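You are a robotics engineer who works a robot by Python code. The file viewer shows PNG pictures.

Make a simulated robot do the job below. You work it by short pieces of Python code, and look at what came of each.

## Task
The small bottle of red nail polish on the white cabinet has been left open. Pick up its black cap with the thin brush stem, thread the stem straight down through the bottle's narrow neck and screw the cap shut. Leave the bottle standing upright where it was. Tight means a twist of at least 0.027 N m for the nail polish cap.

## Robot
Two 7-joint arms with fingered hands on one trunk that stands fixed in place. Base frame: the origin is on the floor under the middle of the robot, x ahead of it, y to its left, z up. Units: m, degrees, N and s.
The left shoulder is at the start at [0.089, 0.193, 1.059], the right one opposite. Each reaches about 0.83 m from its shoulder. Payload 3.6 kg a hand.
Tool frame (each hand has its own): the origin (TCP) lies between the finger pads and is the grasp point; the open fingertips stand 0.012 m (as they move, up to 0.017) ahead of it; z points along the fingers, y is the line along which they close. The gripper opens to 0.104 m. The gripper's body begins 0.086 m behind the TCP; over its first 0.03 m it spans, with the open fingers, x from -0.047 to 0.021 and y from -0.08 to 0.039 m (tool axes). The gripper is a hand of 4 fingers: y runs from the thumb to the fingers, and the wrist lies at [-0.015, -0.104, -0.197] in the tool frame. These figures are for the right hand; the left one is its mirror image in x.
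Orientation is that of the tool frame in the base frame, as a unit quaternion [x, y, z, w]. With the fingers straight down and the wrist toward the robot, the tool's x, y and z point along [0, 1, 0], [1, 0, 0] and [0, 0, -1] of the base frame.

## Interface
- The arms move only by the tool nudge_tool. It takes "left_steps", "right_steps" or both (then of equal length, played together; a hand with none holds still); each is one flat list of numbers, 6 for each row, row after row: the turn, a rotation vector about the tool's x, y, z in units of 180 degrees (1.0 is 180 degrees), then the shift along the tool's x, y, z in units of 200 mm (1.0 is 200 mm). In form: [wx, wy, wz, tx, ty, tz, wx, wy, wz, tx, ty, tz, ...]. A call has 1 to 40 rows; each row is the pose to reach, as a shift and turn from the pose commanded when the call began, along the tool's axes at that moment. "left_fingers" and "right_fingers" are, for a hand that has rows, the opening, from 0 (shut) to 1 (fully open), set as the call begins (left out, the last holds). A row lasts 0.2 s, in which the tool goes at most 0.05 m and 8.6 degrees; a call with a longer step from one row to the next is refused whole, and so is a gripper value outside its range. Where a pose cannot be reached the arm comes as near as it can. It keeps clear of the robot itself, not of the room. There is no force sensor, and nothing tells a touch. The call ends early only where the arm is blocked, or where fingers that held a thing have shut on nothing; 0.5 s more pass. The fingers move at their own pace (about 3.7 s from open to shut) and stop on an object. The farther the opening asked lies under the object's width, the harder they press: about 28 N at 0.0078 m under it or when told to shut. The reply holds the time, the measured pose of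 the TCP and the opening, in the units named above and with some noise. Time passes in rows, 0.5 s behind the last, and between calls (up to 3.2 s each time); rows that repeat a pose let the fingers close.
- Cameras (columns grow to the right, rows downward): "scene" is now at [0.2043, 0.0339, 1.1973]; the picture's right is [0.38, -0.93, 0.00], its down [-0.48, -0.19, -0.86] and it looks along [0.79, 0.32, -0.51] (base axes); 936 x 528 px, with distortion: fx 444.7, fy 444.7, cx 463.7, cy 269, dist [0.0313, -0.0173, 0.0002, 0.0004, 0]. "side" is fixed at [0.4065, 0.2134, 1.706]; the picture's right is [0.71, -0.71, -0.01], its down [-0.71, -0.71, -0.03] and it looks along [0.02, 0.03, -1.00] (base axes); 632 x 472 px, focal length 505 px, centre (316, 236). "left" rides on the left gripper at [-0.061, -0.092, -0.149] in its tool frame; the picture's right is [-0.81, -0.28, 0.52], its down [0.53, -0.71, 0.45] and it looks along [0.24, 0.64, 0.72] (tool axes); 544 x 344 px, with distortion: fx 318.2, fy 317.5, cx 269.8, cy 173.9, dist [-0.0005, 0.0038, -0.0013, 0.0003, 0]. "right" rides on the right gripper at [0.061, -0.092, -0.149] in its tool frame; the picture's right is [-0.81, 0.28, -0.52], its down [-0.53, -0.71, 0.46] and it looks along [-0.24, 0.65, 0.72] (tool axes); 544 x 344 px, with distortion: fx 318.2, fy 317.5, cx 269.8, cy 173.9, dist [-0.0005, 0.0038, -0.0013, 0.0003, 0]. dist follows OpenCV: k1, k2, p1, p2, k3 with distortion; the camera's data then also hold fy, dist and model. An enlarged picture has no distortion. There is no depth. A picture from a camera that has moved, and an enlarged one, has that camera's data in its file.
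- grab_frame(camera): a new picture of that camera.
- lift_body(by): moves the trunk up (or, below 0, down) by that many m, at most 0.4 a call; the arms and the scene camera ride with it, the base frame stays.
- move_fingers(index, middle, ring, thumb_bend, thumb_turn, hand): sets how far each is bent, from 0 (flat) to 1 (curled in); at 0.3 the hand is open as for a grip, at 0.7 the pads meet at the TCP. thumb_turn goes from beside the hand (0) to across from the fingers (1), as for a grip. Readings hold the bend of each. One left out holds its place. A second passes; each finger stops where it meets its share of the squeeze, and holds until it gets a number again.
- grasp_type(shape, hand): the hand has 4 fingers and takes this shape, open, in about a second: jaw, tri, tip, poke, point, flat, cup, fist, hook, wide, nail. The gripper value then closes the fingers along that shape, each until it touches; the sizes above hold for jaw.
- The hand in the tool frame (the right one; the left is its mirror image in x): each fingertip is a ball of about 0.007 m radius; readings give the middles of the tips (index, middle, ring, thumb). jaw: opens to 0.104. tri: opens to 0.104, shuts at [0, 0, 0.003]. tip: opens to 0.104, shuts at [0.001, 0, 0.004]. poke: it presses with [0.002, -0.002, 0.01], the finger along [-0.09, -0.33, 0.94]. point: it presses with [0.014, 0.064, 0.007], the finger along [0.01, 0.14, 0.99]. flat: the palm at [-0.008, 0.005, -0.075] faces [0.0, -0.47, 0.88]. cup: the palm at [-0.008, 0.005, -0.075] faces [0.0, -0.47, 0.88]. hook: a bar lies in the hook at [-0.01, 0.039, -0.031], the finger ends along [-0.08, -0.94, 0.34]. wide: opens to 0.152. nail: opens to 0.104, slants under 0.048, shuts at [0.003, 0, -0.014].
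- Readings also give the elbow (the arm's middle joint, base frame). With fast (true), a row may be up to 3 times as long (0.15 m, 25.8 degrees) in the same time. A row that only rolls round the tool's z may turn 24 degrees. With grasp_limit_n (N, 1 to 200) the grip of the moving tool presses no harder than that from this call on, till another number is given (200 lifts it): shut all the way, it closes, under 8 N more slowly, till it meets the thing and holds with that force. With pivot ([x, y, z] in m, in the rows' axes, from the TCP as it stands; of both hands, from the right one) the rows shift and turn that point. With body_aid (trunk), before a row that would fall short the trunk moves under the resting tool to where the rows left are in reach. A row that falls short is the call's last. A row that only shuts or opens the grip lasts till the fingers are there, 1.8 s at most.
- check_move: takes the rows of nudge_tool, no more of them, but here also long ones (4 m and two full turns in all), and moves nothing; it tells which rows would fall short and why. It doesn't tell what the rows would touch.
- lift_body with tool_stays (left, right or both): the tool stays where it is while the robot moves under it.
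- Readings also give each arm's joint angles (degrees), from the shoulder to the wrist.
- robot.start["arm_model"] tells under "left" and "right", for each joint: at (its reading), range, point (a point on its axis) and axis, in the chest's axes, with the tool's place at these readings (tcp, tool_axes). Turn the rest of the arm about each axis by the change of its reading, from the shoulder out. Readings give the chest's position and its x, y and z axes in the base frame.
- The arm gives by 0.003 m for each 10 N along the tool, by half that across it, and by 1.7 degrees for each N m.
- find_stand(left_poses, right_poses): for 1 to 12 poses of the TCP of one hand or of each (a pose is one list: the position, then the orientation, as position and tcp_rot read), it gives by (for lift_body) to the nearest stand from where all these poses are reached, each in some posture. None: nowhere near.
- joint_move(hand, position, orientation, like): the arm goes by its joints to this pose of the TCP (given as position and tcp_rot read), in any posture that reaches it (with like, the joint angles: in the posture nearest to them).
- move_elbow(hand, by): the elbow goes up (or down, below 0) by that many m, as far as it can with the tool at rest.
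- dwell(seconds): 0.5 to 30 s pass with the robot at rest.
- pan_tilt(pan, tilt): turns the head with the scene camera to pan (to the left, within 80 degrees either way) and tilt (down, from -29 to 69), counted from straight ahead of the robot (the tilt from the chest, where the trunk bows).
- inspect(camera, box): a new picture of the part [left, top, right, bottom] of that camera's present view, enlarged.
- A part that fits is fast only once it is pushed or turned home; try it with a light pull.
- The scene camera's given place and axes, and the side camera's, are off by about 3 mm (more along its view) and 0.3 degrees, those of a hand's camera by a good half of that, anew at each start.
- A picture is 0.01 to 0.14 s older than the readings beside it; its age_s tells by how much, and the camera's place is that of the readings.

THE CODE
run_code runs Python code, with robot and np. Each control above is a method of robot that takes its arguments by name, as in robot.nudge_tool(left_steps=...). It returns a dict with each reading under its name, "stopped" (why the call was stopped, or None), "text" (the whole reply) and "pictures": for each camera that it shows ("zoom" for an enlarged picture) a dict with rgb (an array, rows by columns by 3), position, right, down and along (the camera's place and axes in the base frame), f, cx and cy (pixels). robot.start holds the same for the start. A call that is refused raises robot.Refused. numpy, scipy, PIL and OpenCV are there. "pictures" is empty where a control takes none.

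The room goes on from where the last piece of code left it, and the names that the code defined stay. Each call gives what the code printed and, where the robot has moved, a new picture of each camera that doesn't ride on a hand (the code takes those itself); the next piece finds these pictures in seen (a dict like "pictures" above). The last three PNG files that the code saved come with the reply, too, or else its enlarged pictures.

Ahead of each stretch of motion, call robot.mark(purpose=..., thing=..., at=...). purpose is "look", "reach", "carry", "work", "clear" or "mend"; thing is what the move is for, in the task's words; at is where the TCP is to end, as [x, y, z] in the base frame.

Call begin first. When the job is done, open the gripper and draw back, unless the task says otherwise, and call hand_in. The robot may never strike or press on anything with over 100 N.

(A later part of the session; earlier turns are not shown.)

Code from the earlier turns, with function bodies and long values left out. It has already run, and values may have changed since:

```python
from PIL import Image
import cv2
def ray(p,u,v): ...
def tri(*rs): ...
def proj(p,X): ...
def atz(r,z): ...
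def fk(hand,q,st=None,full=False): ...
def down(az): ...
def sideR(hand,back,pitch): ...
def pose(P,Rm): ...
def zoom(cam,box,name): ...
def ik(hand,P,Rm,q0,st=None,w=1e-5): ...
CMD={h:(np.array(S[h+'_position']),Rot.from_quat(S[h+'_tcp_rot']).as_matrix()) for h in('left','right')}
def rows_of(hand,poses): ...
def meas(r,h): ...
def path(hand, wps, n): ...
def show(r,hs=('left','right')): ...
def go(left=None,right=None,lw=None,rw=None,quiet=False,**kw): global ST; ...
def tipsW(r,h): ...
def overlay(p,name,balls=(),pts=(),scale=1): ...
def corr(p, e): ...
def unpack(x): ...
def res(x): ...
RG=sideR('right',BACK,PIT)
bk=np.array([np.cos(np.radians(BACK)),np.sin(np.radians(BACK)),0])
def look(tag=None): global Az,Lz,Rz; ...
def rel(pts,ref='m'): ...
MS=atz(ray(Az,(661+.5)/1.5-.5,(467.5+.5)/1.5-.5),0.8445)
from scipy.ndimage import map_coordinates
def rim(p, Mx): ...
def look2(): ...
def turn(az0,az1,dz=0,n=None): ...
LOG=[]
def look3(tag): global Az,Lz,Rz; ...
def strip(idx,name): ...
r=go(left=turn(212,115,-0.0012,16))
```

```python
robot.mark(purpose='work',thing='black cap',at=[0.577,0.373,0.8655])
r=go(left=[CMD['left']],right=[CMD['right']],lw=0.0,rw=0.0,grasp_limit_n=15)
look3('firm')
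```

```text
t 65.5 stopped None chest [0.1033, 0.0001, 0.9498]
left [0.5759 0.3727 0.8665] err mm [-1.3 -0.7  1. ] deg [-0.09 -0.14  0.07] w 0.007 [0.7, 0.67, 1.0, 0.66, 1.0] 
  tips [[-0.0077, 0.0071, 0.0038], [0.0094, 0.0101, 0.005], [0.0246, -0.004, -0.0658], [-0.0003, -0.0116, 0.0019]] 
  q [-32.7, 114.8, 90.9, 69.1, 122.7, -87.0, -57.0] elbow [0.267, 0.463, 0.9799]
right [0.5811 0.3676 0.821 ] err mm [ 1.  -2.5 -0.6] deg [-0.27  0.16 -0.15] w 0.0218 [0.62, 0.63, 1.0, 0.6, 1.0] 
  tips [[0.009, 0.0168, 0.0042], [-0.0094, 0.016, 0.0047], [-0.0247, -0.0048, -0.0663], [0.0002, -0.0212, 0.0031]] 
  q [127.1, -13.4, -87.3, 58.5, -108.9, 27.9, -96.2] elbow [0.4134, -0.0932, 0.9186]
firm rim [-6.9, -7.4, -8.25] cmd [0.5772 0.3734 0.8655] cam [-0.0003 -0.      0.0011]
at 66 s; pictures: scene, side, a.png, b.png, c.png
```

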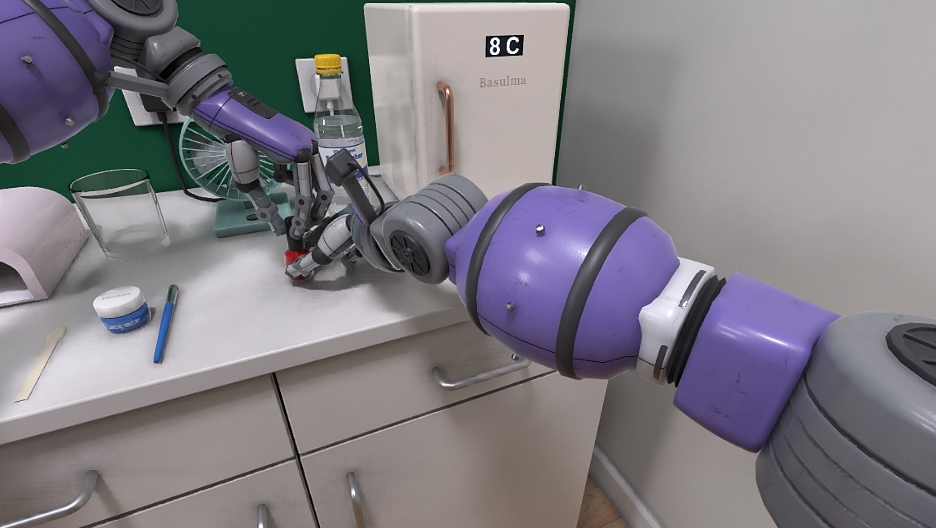

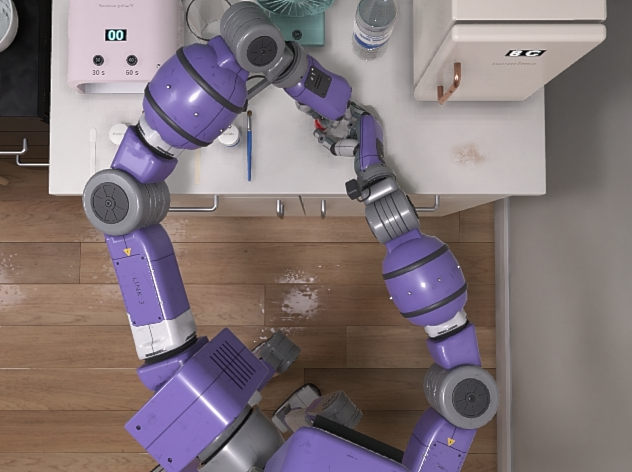

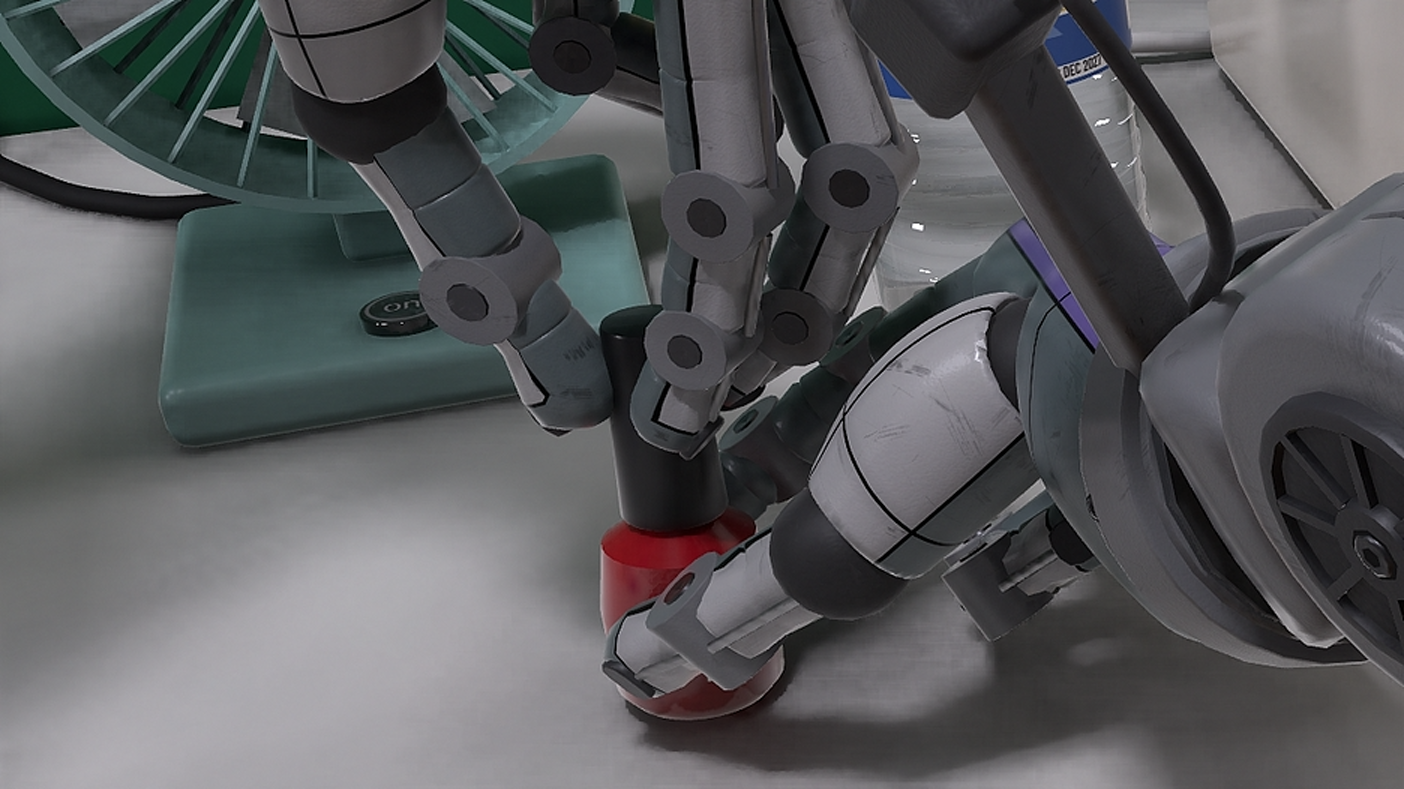

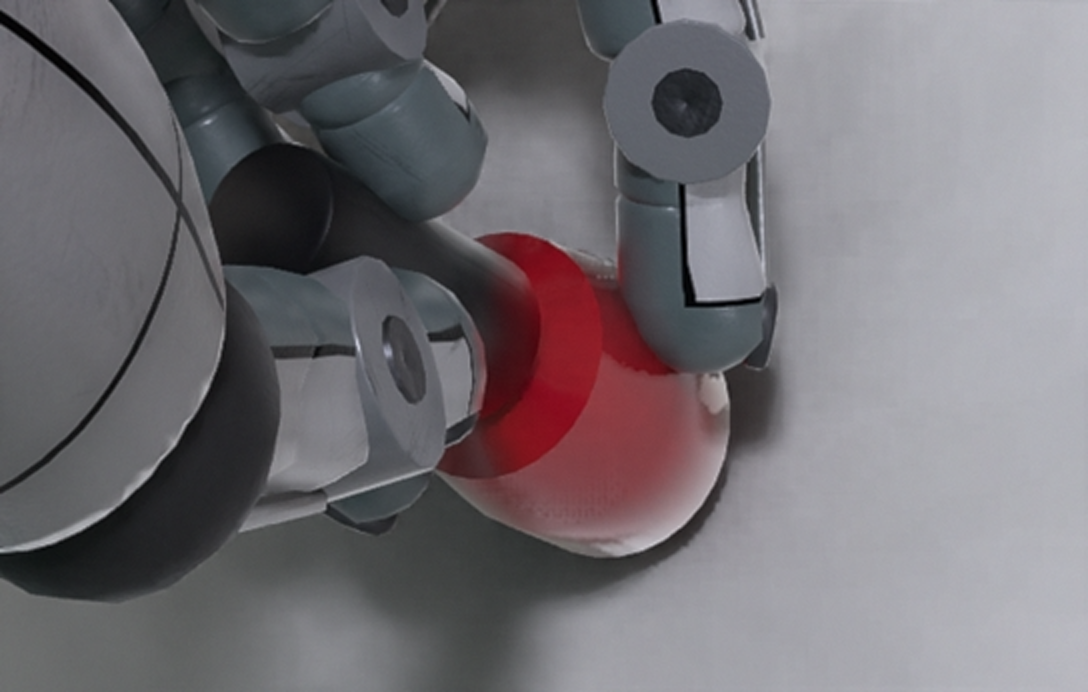

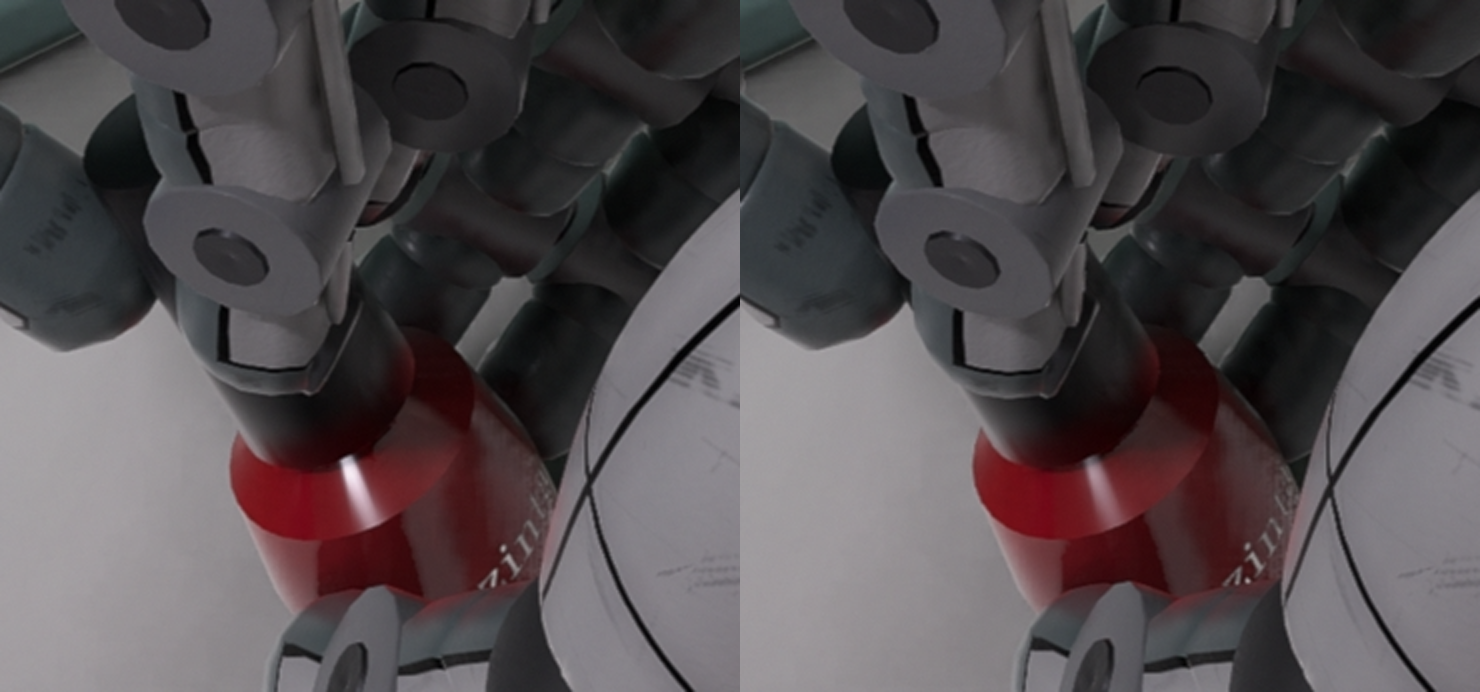

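```python
r=go(left=turn(115,97,-0.001,7));show(r,['right'])
look3('snug')
strip([-5,-3,-2,-1],'b')
```

```text
t 67.2 stopped None chest [0.1036, 0.0002, 0.9488]
left [0.5766 0.372  0.8649] err mm [-0.8 -1.5  0.4] deg [-0.1  -0.24  0.34] w 0.0072 [0.69, 0.68, 1.0, 0.66, 1.0] 
  tips [[-0.0082, 0.0071, 0.0042], [0.009, 0.0105, 0.0032], [0.0246, -0.004, -0.0658], [-0.0017, -0.0111, 0.0015]] 
  q [-34.9, 122.1, 93.3, 56.6, 125.4, -99.6, -75.6] elbow [0.3045, 0.4415, 0.9819]
t 67.2 stopped None chest [0.1036, 0.0002, 0.9488]
right [0.5813 0.3678 0.8204] err mm [ 1.2 -2.3 -1.2] deg [-0.38  0.18 -0.4 ] w 0.0202 [0.63, 0.64, 1.0, 0.6, 1.0] 
  tips [[0.0098, 0.0156, 0.0027], [-0.0082, 0.0156, 0.0044], [-0.0247, -0.0048, -0.0663], [0.0007, -0.0214, 0.0031]] 
  q [127.8, -13.4, -88.2, 58.7, -108.8, 27.5, -95.2] elbow [0.4147, -0.0919, 0.9173]
snug rim [-7.75, -9.2, -9.8] cmd [0.5774 0.3735 0.8645] cam [ 0.     -0.      0.0001]
at 67 s; pictures: scene, side, a.png, c.png, b.png
```

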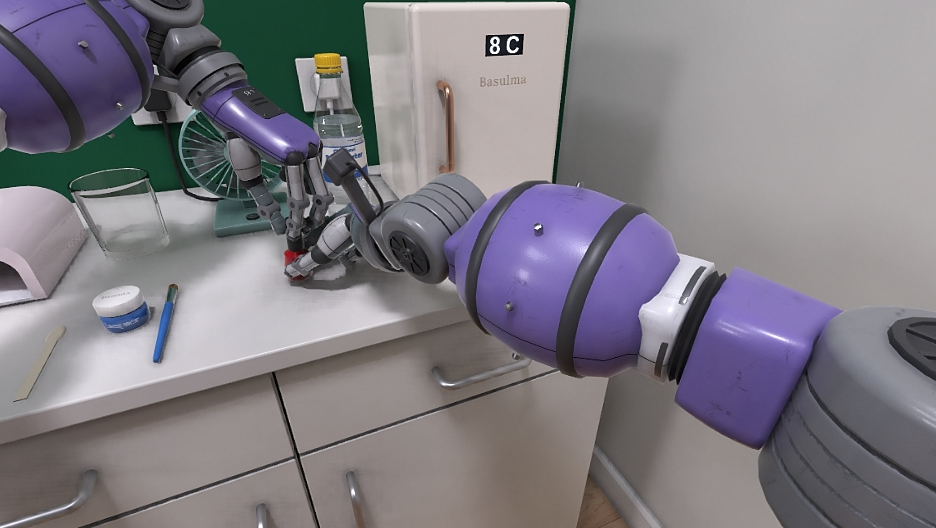

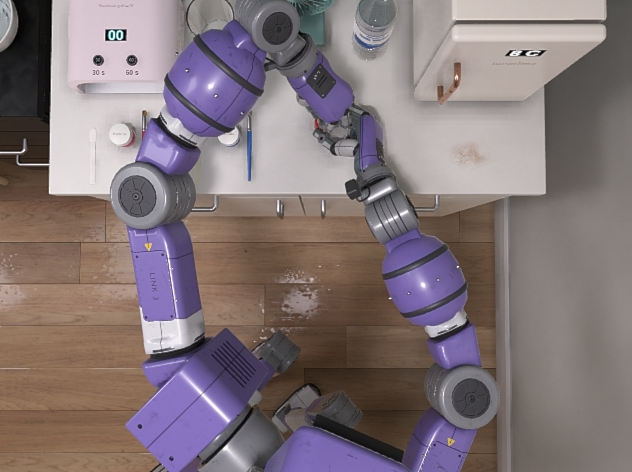

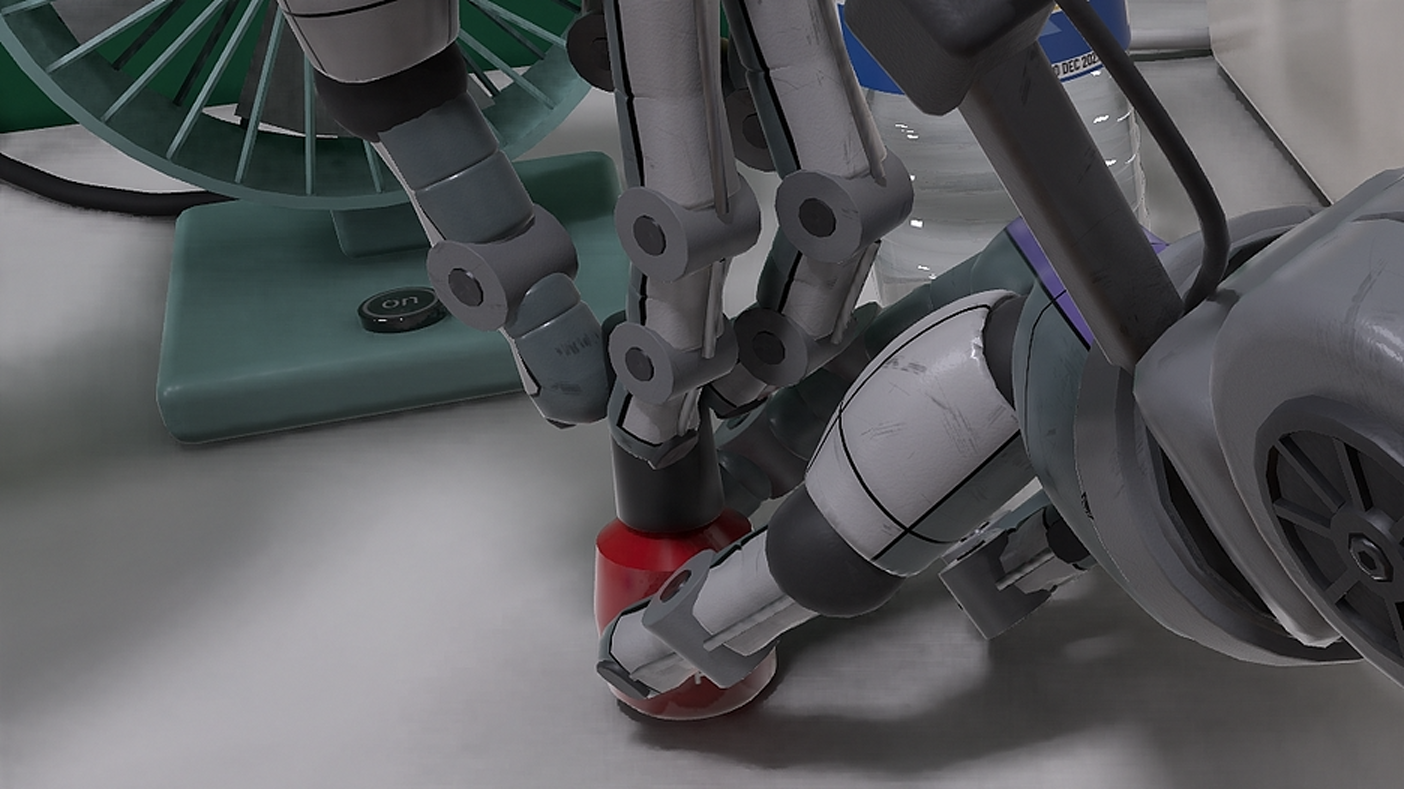

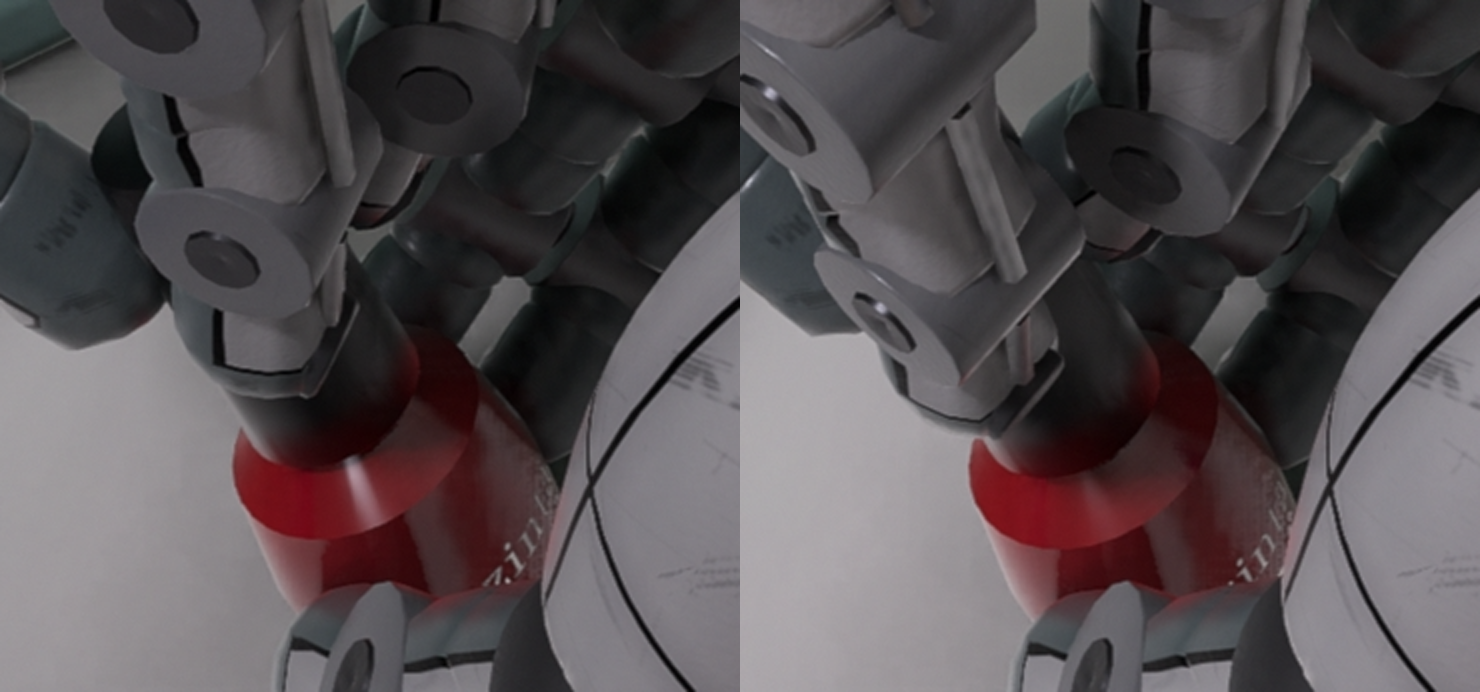

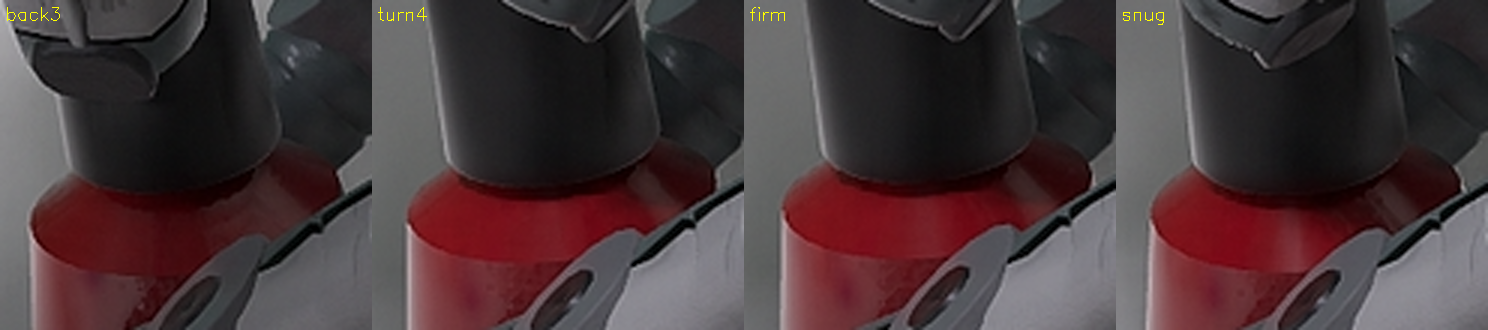

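```python
P0,R0c=CMD['left']
LE=np.array([0.51,0.41,0.95])
robot.mark(purpose='clear',thing='black cap',at=[float(v) for v in LE])
pp=[CMD['left']]*3+path('left',[(P0+[0,0,0.05],down(105)),(P0+[-0.01,0.005,0.075],down(135)),(LE,down(160))],12)
print(robot.check_move(left_steps=rows_of('left',pp))['text'])
r=go(left=pp,lw=0.04)
look3('free')
tags=[x[0] for x in LOG];idx=[tags.index(t) for t in('back1','back2','back3','free')]
strip(idx,'b')
ims=[cv2.resize(LOG[i][3]['rgb'][:,90:400],None,fx=1.6,fy=1.6,interpolation=cv2.INTER_CUBIC) for i in idx]
Image.fromarray(np.vstack([np.hstack(ims[:2]),np.hstack(ims[2:])])).save('c.png')
```

```text
every row is in reach
left fingertips at the last pose, as now bent (base frame): [[0.513, 0.398, 0.947], [0.523, 0.414, 0.948], [0.515, 0.434, 1.017], [0.499, 0.411, 0.948]]
Traceback (most recent call last):
  File "code38", line 6, in <module>
    r=go(left=pp,lw=0.04)
  File "code10", line 22, in go
    r=robot.nudge_tool(**kw);ST=r
Refused: row 10 steps farther than a row can; nothing moved
at 67 s; pictures: scene, side
```

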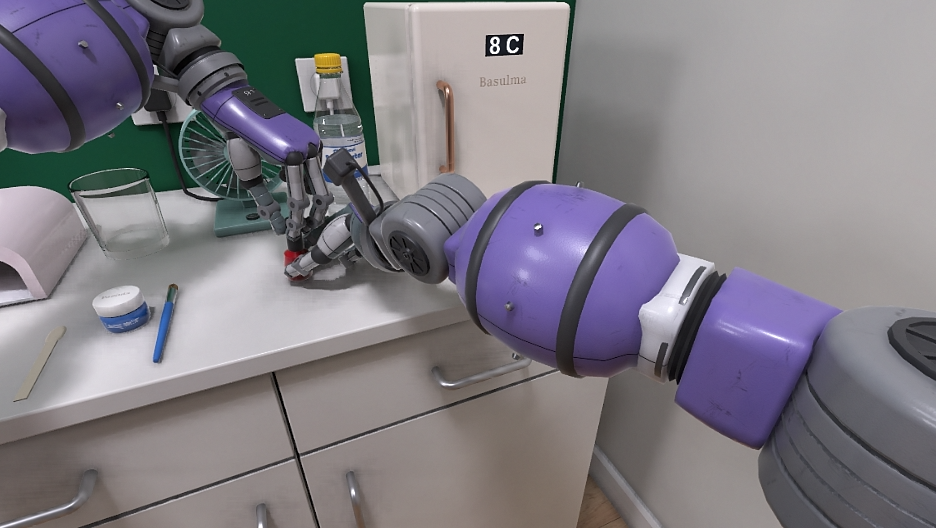

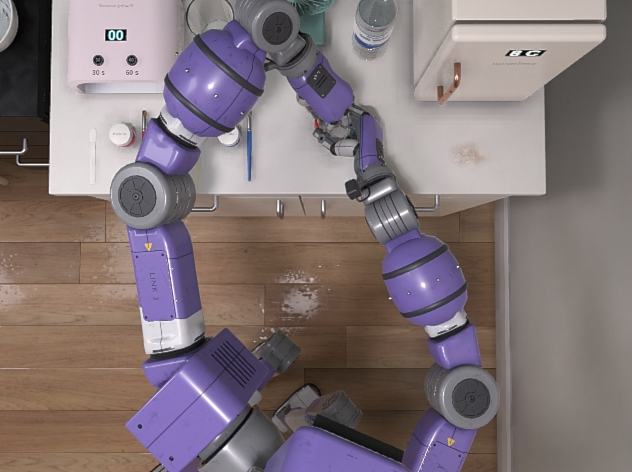

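```python
pp=[CMD['left']]*2+path('left',[(P0+[0,0,0.05],down(105)),(P0+[-0.01,0.005,0.075],down(135)),(LE,down(160))],16)
r=go(left=pp,lw=0.028)
look3('free')
tags=[x[0] for x in LOG];idx=[tags.index(t) for t in('back1','back2','back3','free')]
strip(idx,'b')
ims=[cv2.resize(LOG[i][3]['rgb'][:,90:400],None,fx=1.6,fy=1.6,interpolation=cv2.INTER_CUBIC) for i in idx]
Image.fromarray(np.vstack([np.hstack(ims[:2]),np.hstack(ims[2:])])).save('c.png')
```

```text
t 72.3 stopped None chest [0.1036, 0.0001, 0.9488]
left [0.5106 0.4106 0.949 ] err mm [ 0.6  0.6 -1. ] deg [ 0.2  -0.28  0.21] w 0.028 [0.59, 0.59, 0.95, 0.59, 1.0] 
  tips [[-0.0091, 0.0207, 0.0045], [0.0097, 0.0213, 0.0035], [0.0253, -0.0072, -0.0553], [-0.0001, -0.0217, 0.0033]] 
  q [-12.8, 99.3, 89.4, 93.9, 101.3, -87.0, -3.3] elbow [0.1837, 0.4974, 0.9792]
free rim [-8.3, -9.7, -10.3] cmd [0.51 0.41 0.95] cam [ 0.     -0.0001  0.0001]
at 72 s; pictures: scene, side, a.png, b.png, c.png
```

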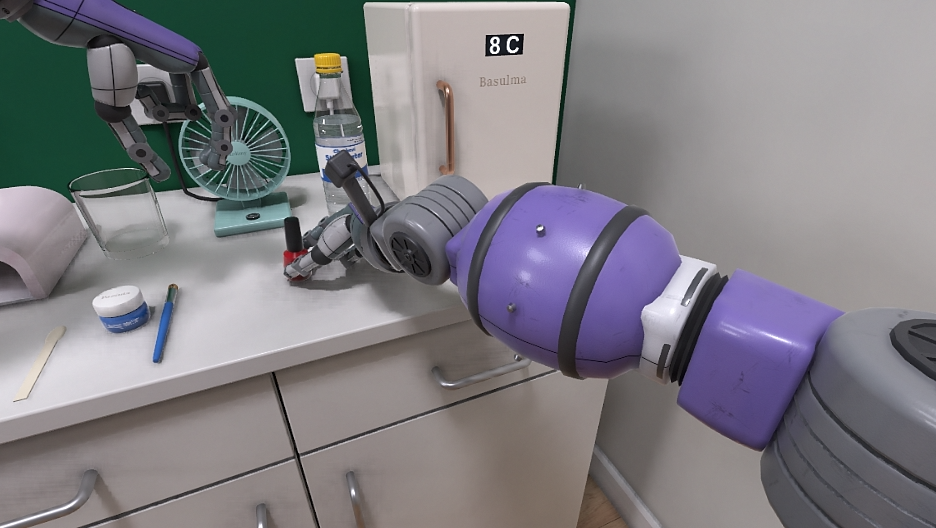

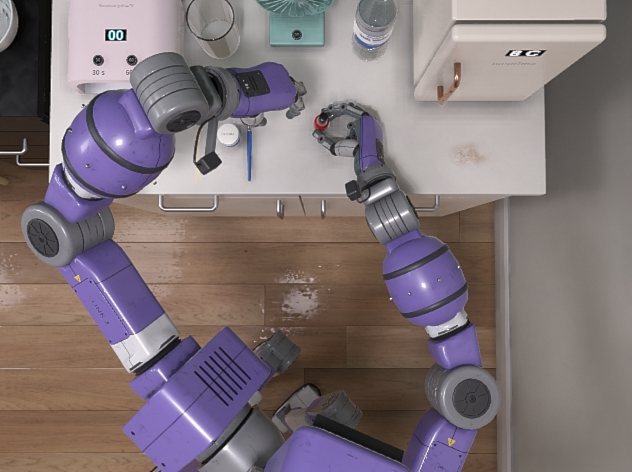

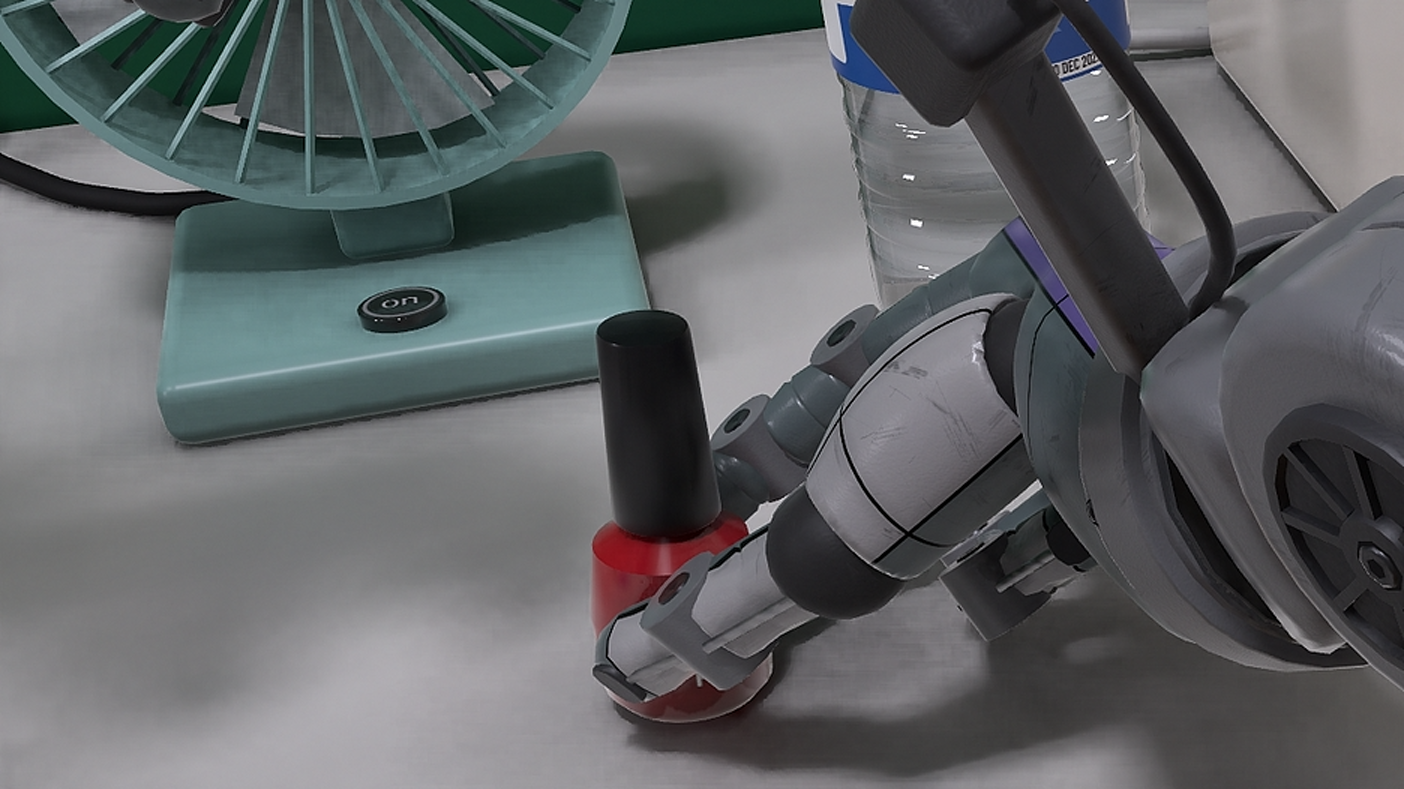

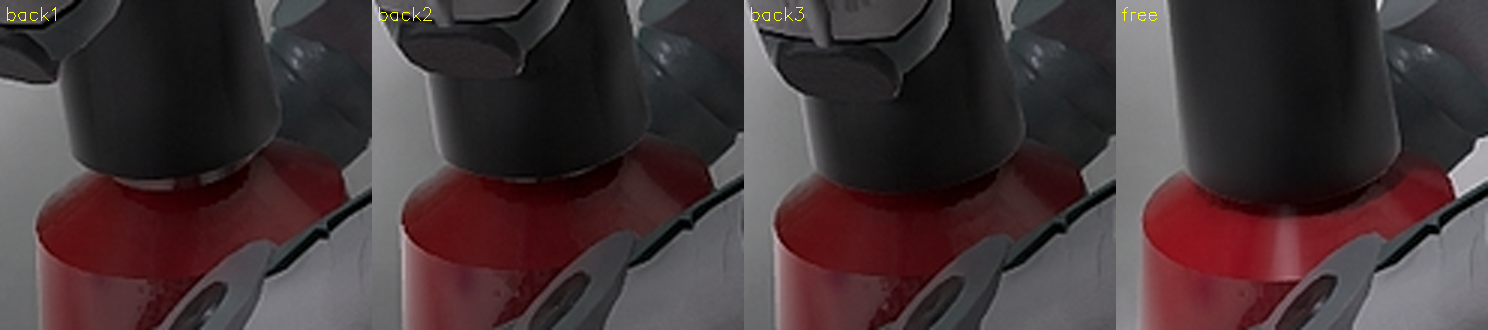

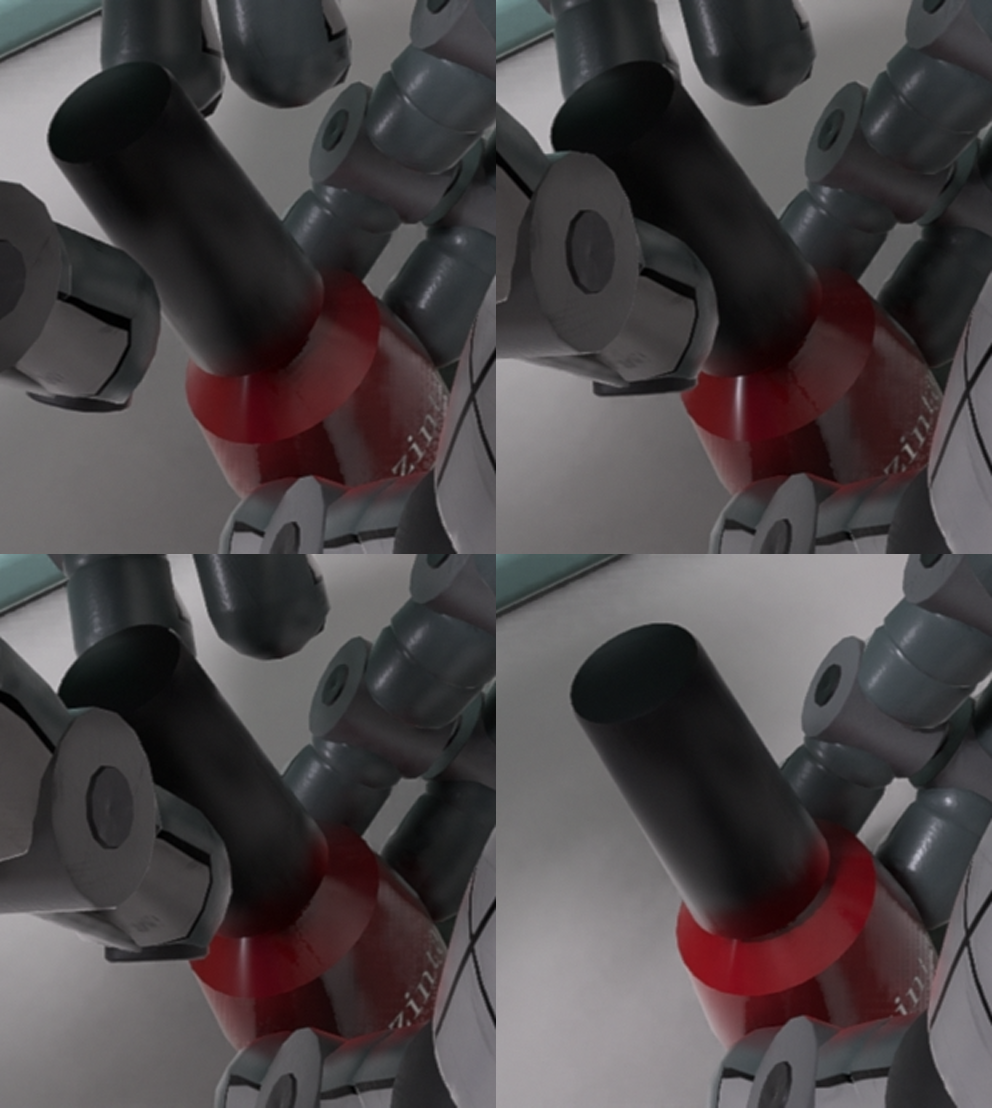

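```python
from scipy.ndimage import gaussian_filter
from scipy.optimize import minimize
def gradmag(im,s):
    im=np.log(im.astype(float)+12)
    return [gaussian_filter(im,(s,s,0),order=o) for o in((0,1,0),(1,0,0))]
def curves(p,x,k,dims):
    rs,rc,rt,Lc=dims
    axv=np.array([x[0]*0.03,x[1]*0.03,1.]);axv/=np.linalg.norm(axv)
    O=MS+[0,0,-0.0145]+1e-3*(x[3+2*k]*p['right']+x[4+2*k]*p['down'])
    t=p['position']-O;t-=axv*(t@axv);t/=np.linalg.norm(t);u=np.cross(axv,t);d=x[2]*1e-3
    def circ(r,h,a0,a1,n=30):
        a=np.radians(np.linspace(a0,a1,n))[:,None];return O+axv*h+r*(np.cos(a)*t+np.sin(a)*u)
    s=np.linspace(0.1,0.95,20)[:,None]
    cs=[circ(rs,0,-115,10 if k==0 else 100,40),circ(rc,d,-80,80,40),circ(rt,d+Lc,90,270)]
    for sg in(-1,1): cs.append(O+axv*(d+Lc*s)+sg*u*(rc+(rt-rc)*s))
    out=[]
    for c_ in cs:
        dd=c_-p['position'];z=dd@p['along'];out.append(np.c_[p['cx']+p['f']*(dd@p['right'])/z,p['cy']+p['f']*(dd@p['down'])/z])
    return out
def score(x,ps,gs,dims):
    tot=0
    for k,(p,g) in enumerate(zip(ps,gs)):
        for uv in curves(p,x,k,dims):
            tg=np.gradient(uv,axis=0);n=np.c_[-tg[:,1],tg[:,0]];n/=np.linalg.norm(n,axis=1)[:,None]
            v=sum((map_coordinates(g[0][...,ch],uv.T[::-1],order=1)*n[:,0]+map_coordinates(g[1][...,ch],uv.T[::-1],order=1)*n[:,1])**2 for ch in range(3))
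            tot+=(v**0.3).sum()
    return -tot
def fit(i,dims,x0,sigs=(5,2.5,1.2)):
    ps=[LOG[i][1],LOG[i][3]];x=np.array(x0,float)
    for s_ in sigs:
        gs=[gradmag(p['rgb'],s_) for p in ps]
        o=minimize(score,x,args=(ps,gs,dims),method='Nelder-Mead',options=dict(initial_simplex=np.vstack([x,x+np.eye(7)*0.1*s_]),xatol=0.01,fatol=0.005,maxfev=700));x=o.x
    return x,o.fun,gs
dims=np.array([0.0133,0.00875,0.0072,0.0358])
i=len(LOG)-1
x,f,gs=fit(i,dims,[0.5,-1.5,6,-1,0,0,0])
ps=[LOG[i][1],LOG[i][3]];y=np.r_[x,dims*1e3]
o=minimize(lambda y:score(y[:7],ps,gs,y[7:]*1e-3),y,method='Nelder-Mead',options=dict(initial_simplex=np.vstack([y,y+np.eye(11)*0.2]),maxfev=2500));dims=o.x[7:]*1e-3;print(o.x,o.fun,f)
FIT={}
for i in range(len(LOG)):
    best=min((fit(i,dims,x0,(3,1.2))[:2] for x0 in([0,0,7.2,0,0,o.x[5]+0.5,o.x[6]],o.x[:7])),key=lambda z:z[1]);FIT[i]=best[0];print(LOG[i][0],best[0].round(2),round(best[1],1))
ims=[]
for i in [0]+idx:
    row=[]
    for k,p in enumerate([LOG[i][1],LOG[i][3]]):
        im=p['rgb'].copy()
        for uv in curves(p,FIT[i],k,dims):
            for q in uv[::2]: im[int(round(q[1])),int(round(q[0]))]=(0,255,0)
        row.append(im[180:420,320:560] if k==0 else im[20:290,100:340])
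    ims.append(np.vstack(row))
Image.fromarray(cv2.resize(np.hstack(ims),None,fx=1.3,fy=1.3)).save('a.png')
```

```text
[ 0.7972 -2.4989  5.6153 -1.0553 -0.312   0.5402  1.4525 13.1346  9.1138
  7.2794 35.8131] -159.14687148277966 -148.3101465213942
seated [ 0.66  0.88  8.46 -0.41 -0.69  1.63  0.4 ] -124.9
turn1 [ 0.52 -0.84  7.23 -0.21 -0.05  1.51  0.69] -99.1
back1 [-0.06 -0.65  7.83 -0.4  -0.47  1.44  0.62] -131.5
turn2 [ 0.86 -0.85  6.68  0.33 -0.51  2.12  0.38] -111.4
back2 [ 0.51 -0.76  7.04 -0.83 -0.94  0.86  0.33] -120.3
grip3 [-0.56 -0.95  6.95 -0.69  0.1   1.07  1.33] -110.2
turn3 [ 0.27  0.36  6.04 -0.75 -0.01  1.32  0.98] -118.4
back3 [ 0.2  -0.88  6.26 -0.84 -0.58  0.94  0.77] -118.4
grip4 [ 0.06  0.    6.3  -1.1  -0.86  0.59  0.56] -108.7
turn4 [ 1.56 -0.34  5.48 -0.26 -1.38  1.39 -0.59] -118.5
firm [ 2.23 -0.21  5.44  0.02 -1.41  1.56 -0.56] -118.5
snug [ 1.63 -1.9   5.48 -0.35 -0.79  2.59  0.9 ] -108.5
free [ 0.75 -2.59  5.55 -1.09 -0.41  0.49  1.37] -159.4
at 72 s; pictures: a.png
```

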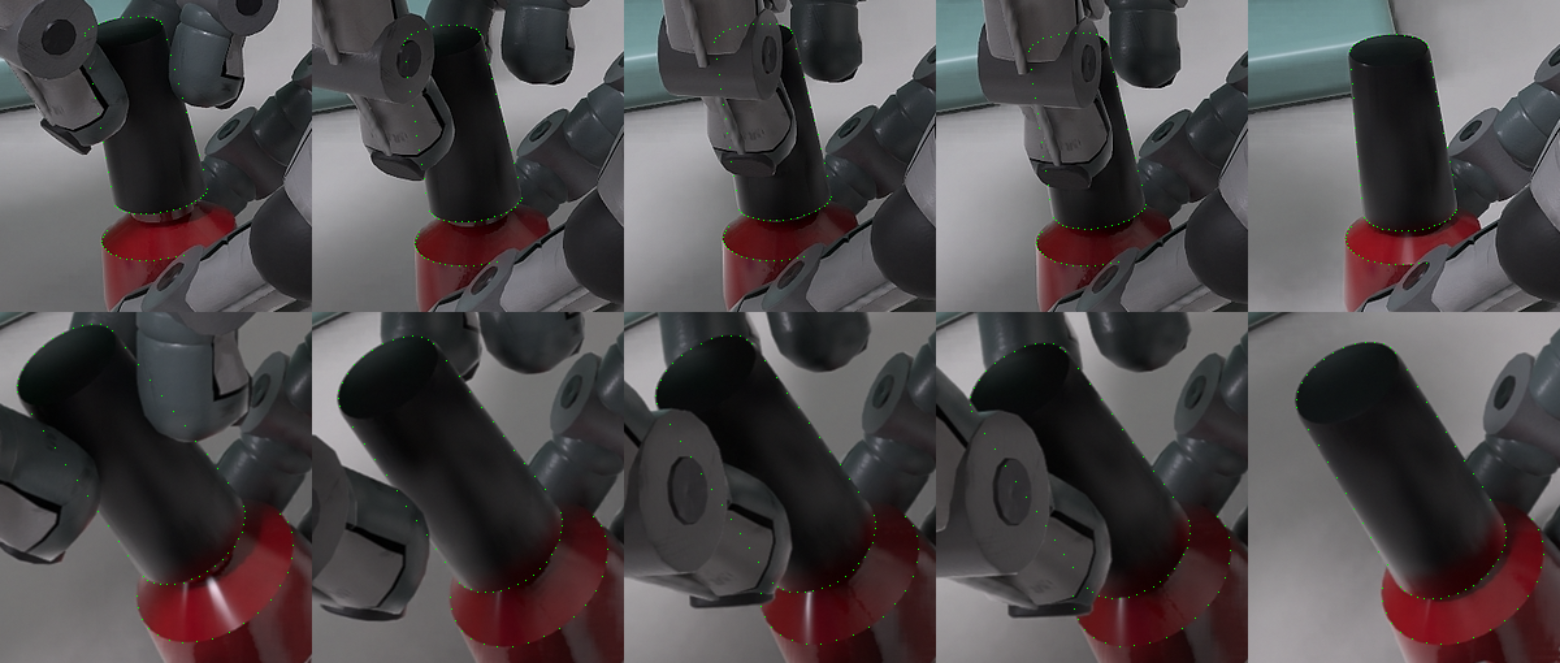

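```python
def unwrap(i):
    p=LOG[i][3];x=FIT[i]
    axv=np.array([x[0]*0.03,x[1]*0.03,1.]);axv/=np.linalg.norm(axv)
    O=MS+[0,0,-0.0145]+1e-3*(x[5]*p['right']+x[6]*p['down'])
    t=p['position']-O;t-=axv*(t@axv);t/=np.linalg.norm(t);u=np.cross(axv,t)
    a,h=np.meshgrid(np.radians(np.arange(-20,80,0.25)),np.arange(-0.006,-0.024,-0.0001))
    rr=np.interp(-h,[0,0.016,0.03],[0.0131,0.015,0.0145])
    W=O+h[...,None]*axv+rr[...,None]*(np.cos(a)[...,None]*t+np.sin(a)[...,None]*u)-p['position'];z=W@p['along']
    im=cv2.remap(p['rgb'],(p['cx']+p['f']*(W@p['right'])/z).astype('f4'),(p['cy']+p['f']*(W@p['down'])/z).astype('f4'),cv2.INTER_CUBIC)
    for k in range(0,400,40): cv2.line(im,(k,0),(k,180),(0,160,0),1)
    cv2.putText(im,LOG[i][0],(5,20),0,0.6,(255,255,0),1);return im
Image.fromarray(cv2.resize(np.vstack([unwrap(i) for i in(7,9,10,11,12)]),None,fx=1.5,fy=1.2)).save('a.png')
```

```text
at 72 s; pictures: a.png
```

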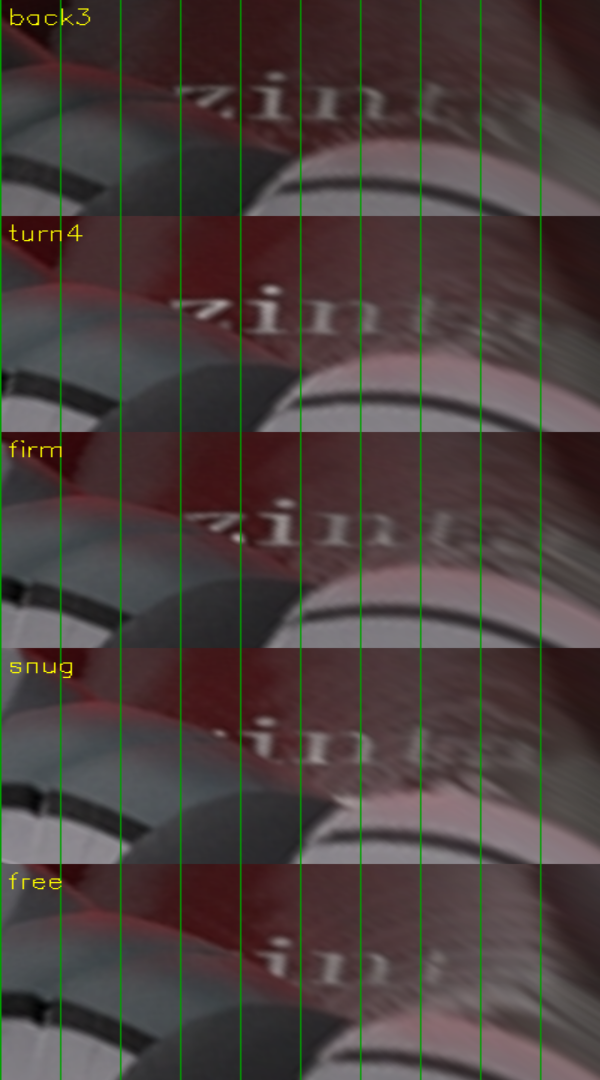

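```python
robot.mark(purpose='reach',thing='black cap',at=[0.577,0.374,0.866])
H0=np.array([0.577,0.374,0.888])
lp=path('left',[([0.55,0.388,0.935],down(185)),(H0+[0,0,0.02],down(205)),(H0,down(212))],13)
G3=CMD['right'][0]-0.0015*bk
rp=[CMD['right']]*6+path('right',[(G3,RG)],7)
r=go(left=lp,right=rp,lw=0.024,rw=0.036)
look3('eased')
r=go(right=[CMD['right']],rw=0.0,grasp_limit_n=15)
look3('regrip')
def fitlast(n=1):
    for i in range(len(LOG)-n,len(LOG)):
        best=min((fit(i,dims,x0)[:2] for x0 in([0,0,5.5,-1,0,0.5,0.5],FIT[i-1],FIT[i-1]-[0,0,0.6,0,0,0,0],[0,0,5.5,-2,0,0,0])),key=lambda z:z[1]);FIT[i]=best[0];print(LOG[i][0],best[0].round(2),round(best[1],1))
fitlast(2)
```

```text
t 75.2 stopped None chest [0.1034, 0.0001, 0.9492]
left [0.5777 0.374  0.8889] err mm [0.7 0.  0.9] deg [-0.11 -0.2   0.1 ] w 0.0233 [0.61, 0.6, 0.95, 0.61, 1.0] 
  tips [[-0.0092, 0.0189, 0.0038], [0.0096, 0.0191, 0.0046], [0.0253, -0.0072, -0.0553], [-0.0002, -0.0196, 0.0032]] 
  q [-21.2, 111.3, 83.8, 104.0, 70.4, -90.8, 63.7] elbow [0.2465, 0.4733, 0.999]
right [0.5796 0.3716 0.8216] err mm [-0.1  0.1 -0. ] deg [-0.01 -0.1   0.07] w 0.0347 [0.56, 0.56, 0.95, 0.56, 1.0] 
  tips [[0.0079, 0.0245, 0.0041], [-0.0093, 0.0264, 0.004], [-0.0253, -0.0065, -0.0556], [0.0002, -0.0262, 0.0028]] 
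  q [127.6, -13.7, -88.1, 58.2, -108.2, 26.9, -96.4] elbow [0.413, -0.0908, 0.9192]
eased rim [-9.4, -10.8, -11.7] cmd [0.577 0.374 0.888] cam [-0.0002 -0.0001  0.0005]
t 76.7 stopped None chest [0.1034, 0.0001, 0.9492]
right [0.5795 0.3716 0.8216] err mm [-0.2  0.1 -0. ] deg [-0.01 -0.1   0.07] w 0.0204 [0.61, 0.63, 0.99, 0.61, 1.0] 
  tips [[0.0097, 0.0171, 0.0052], [-0.0092, 0.0167, 0.0038], [-0.0252, -0.0071, -0.0609], [0.0002, -0.0204, 0.0031]] 
  q [127.6, -13.7, -88.1, 58.2, -108.2, 26.9, -96.4] elbow [0.413, -0.0908, 0.9192]
regrip rim [-9.0, -9.8, -10.75] cmd [0.577 0.374 0.888] cam [-0.0002 -0.0001  0.0005]
eased [-0.44 -0.58  5.44 -2.97  0.42 -1.24  2.07] -130.9
regrip [-0.65 -0.65  4.73 -2.09 -0.33 -0.58  0.06] -122.1
at 77 s; pictures: scene, side, a.png, b.png, c.png
```

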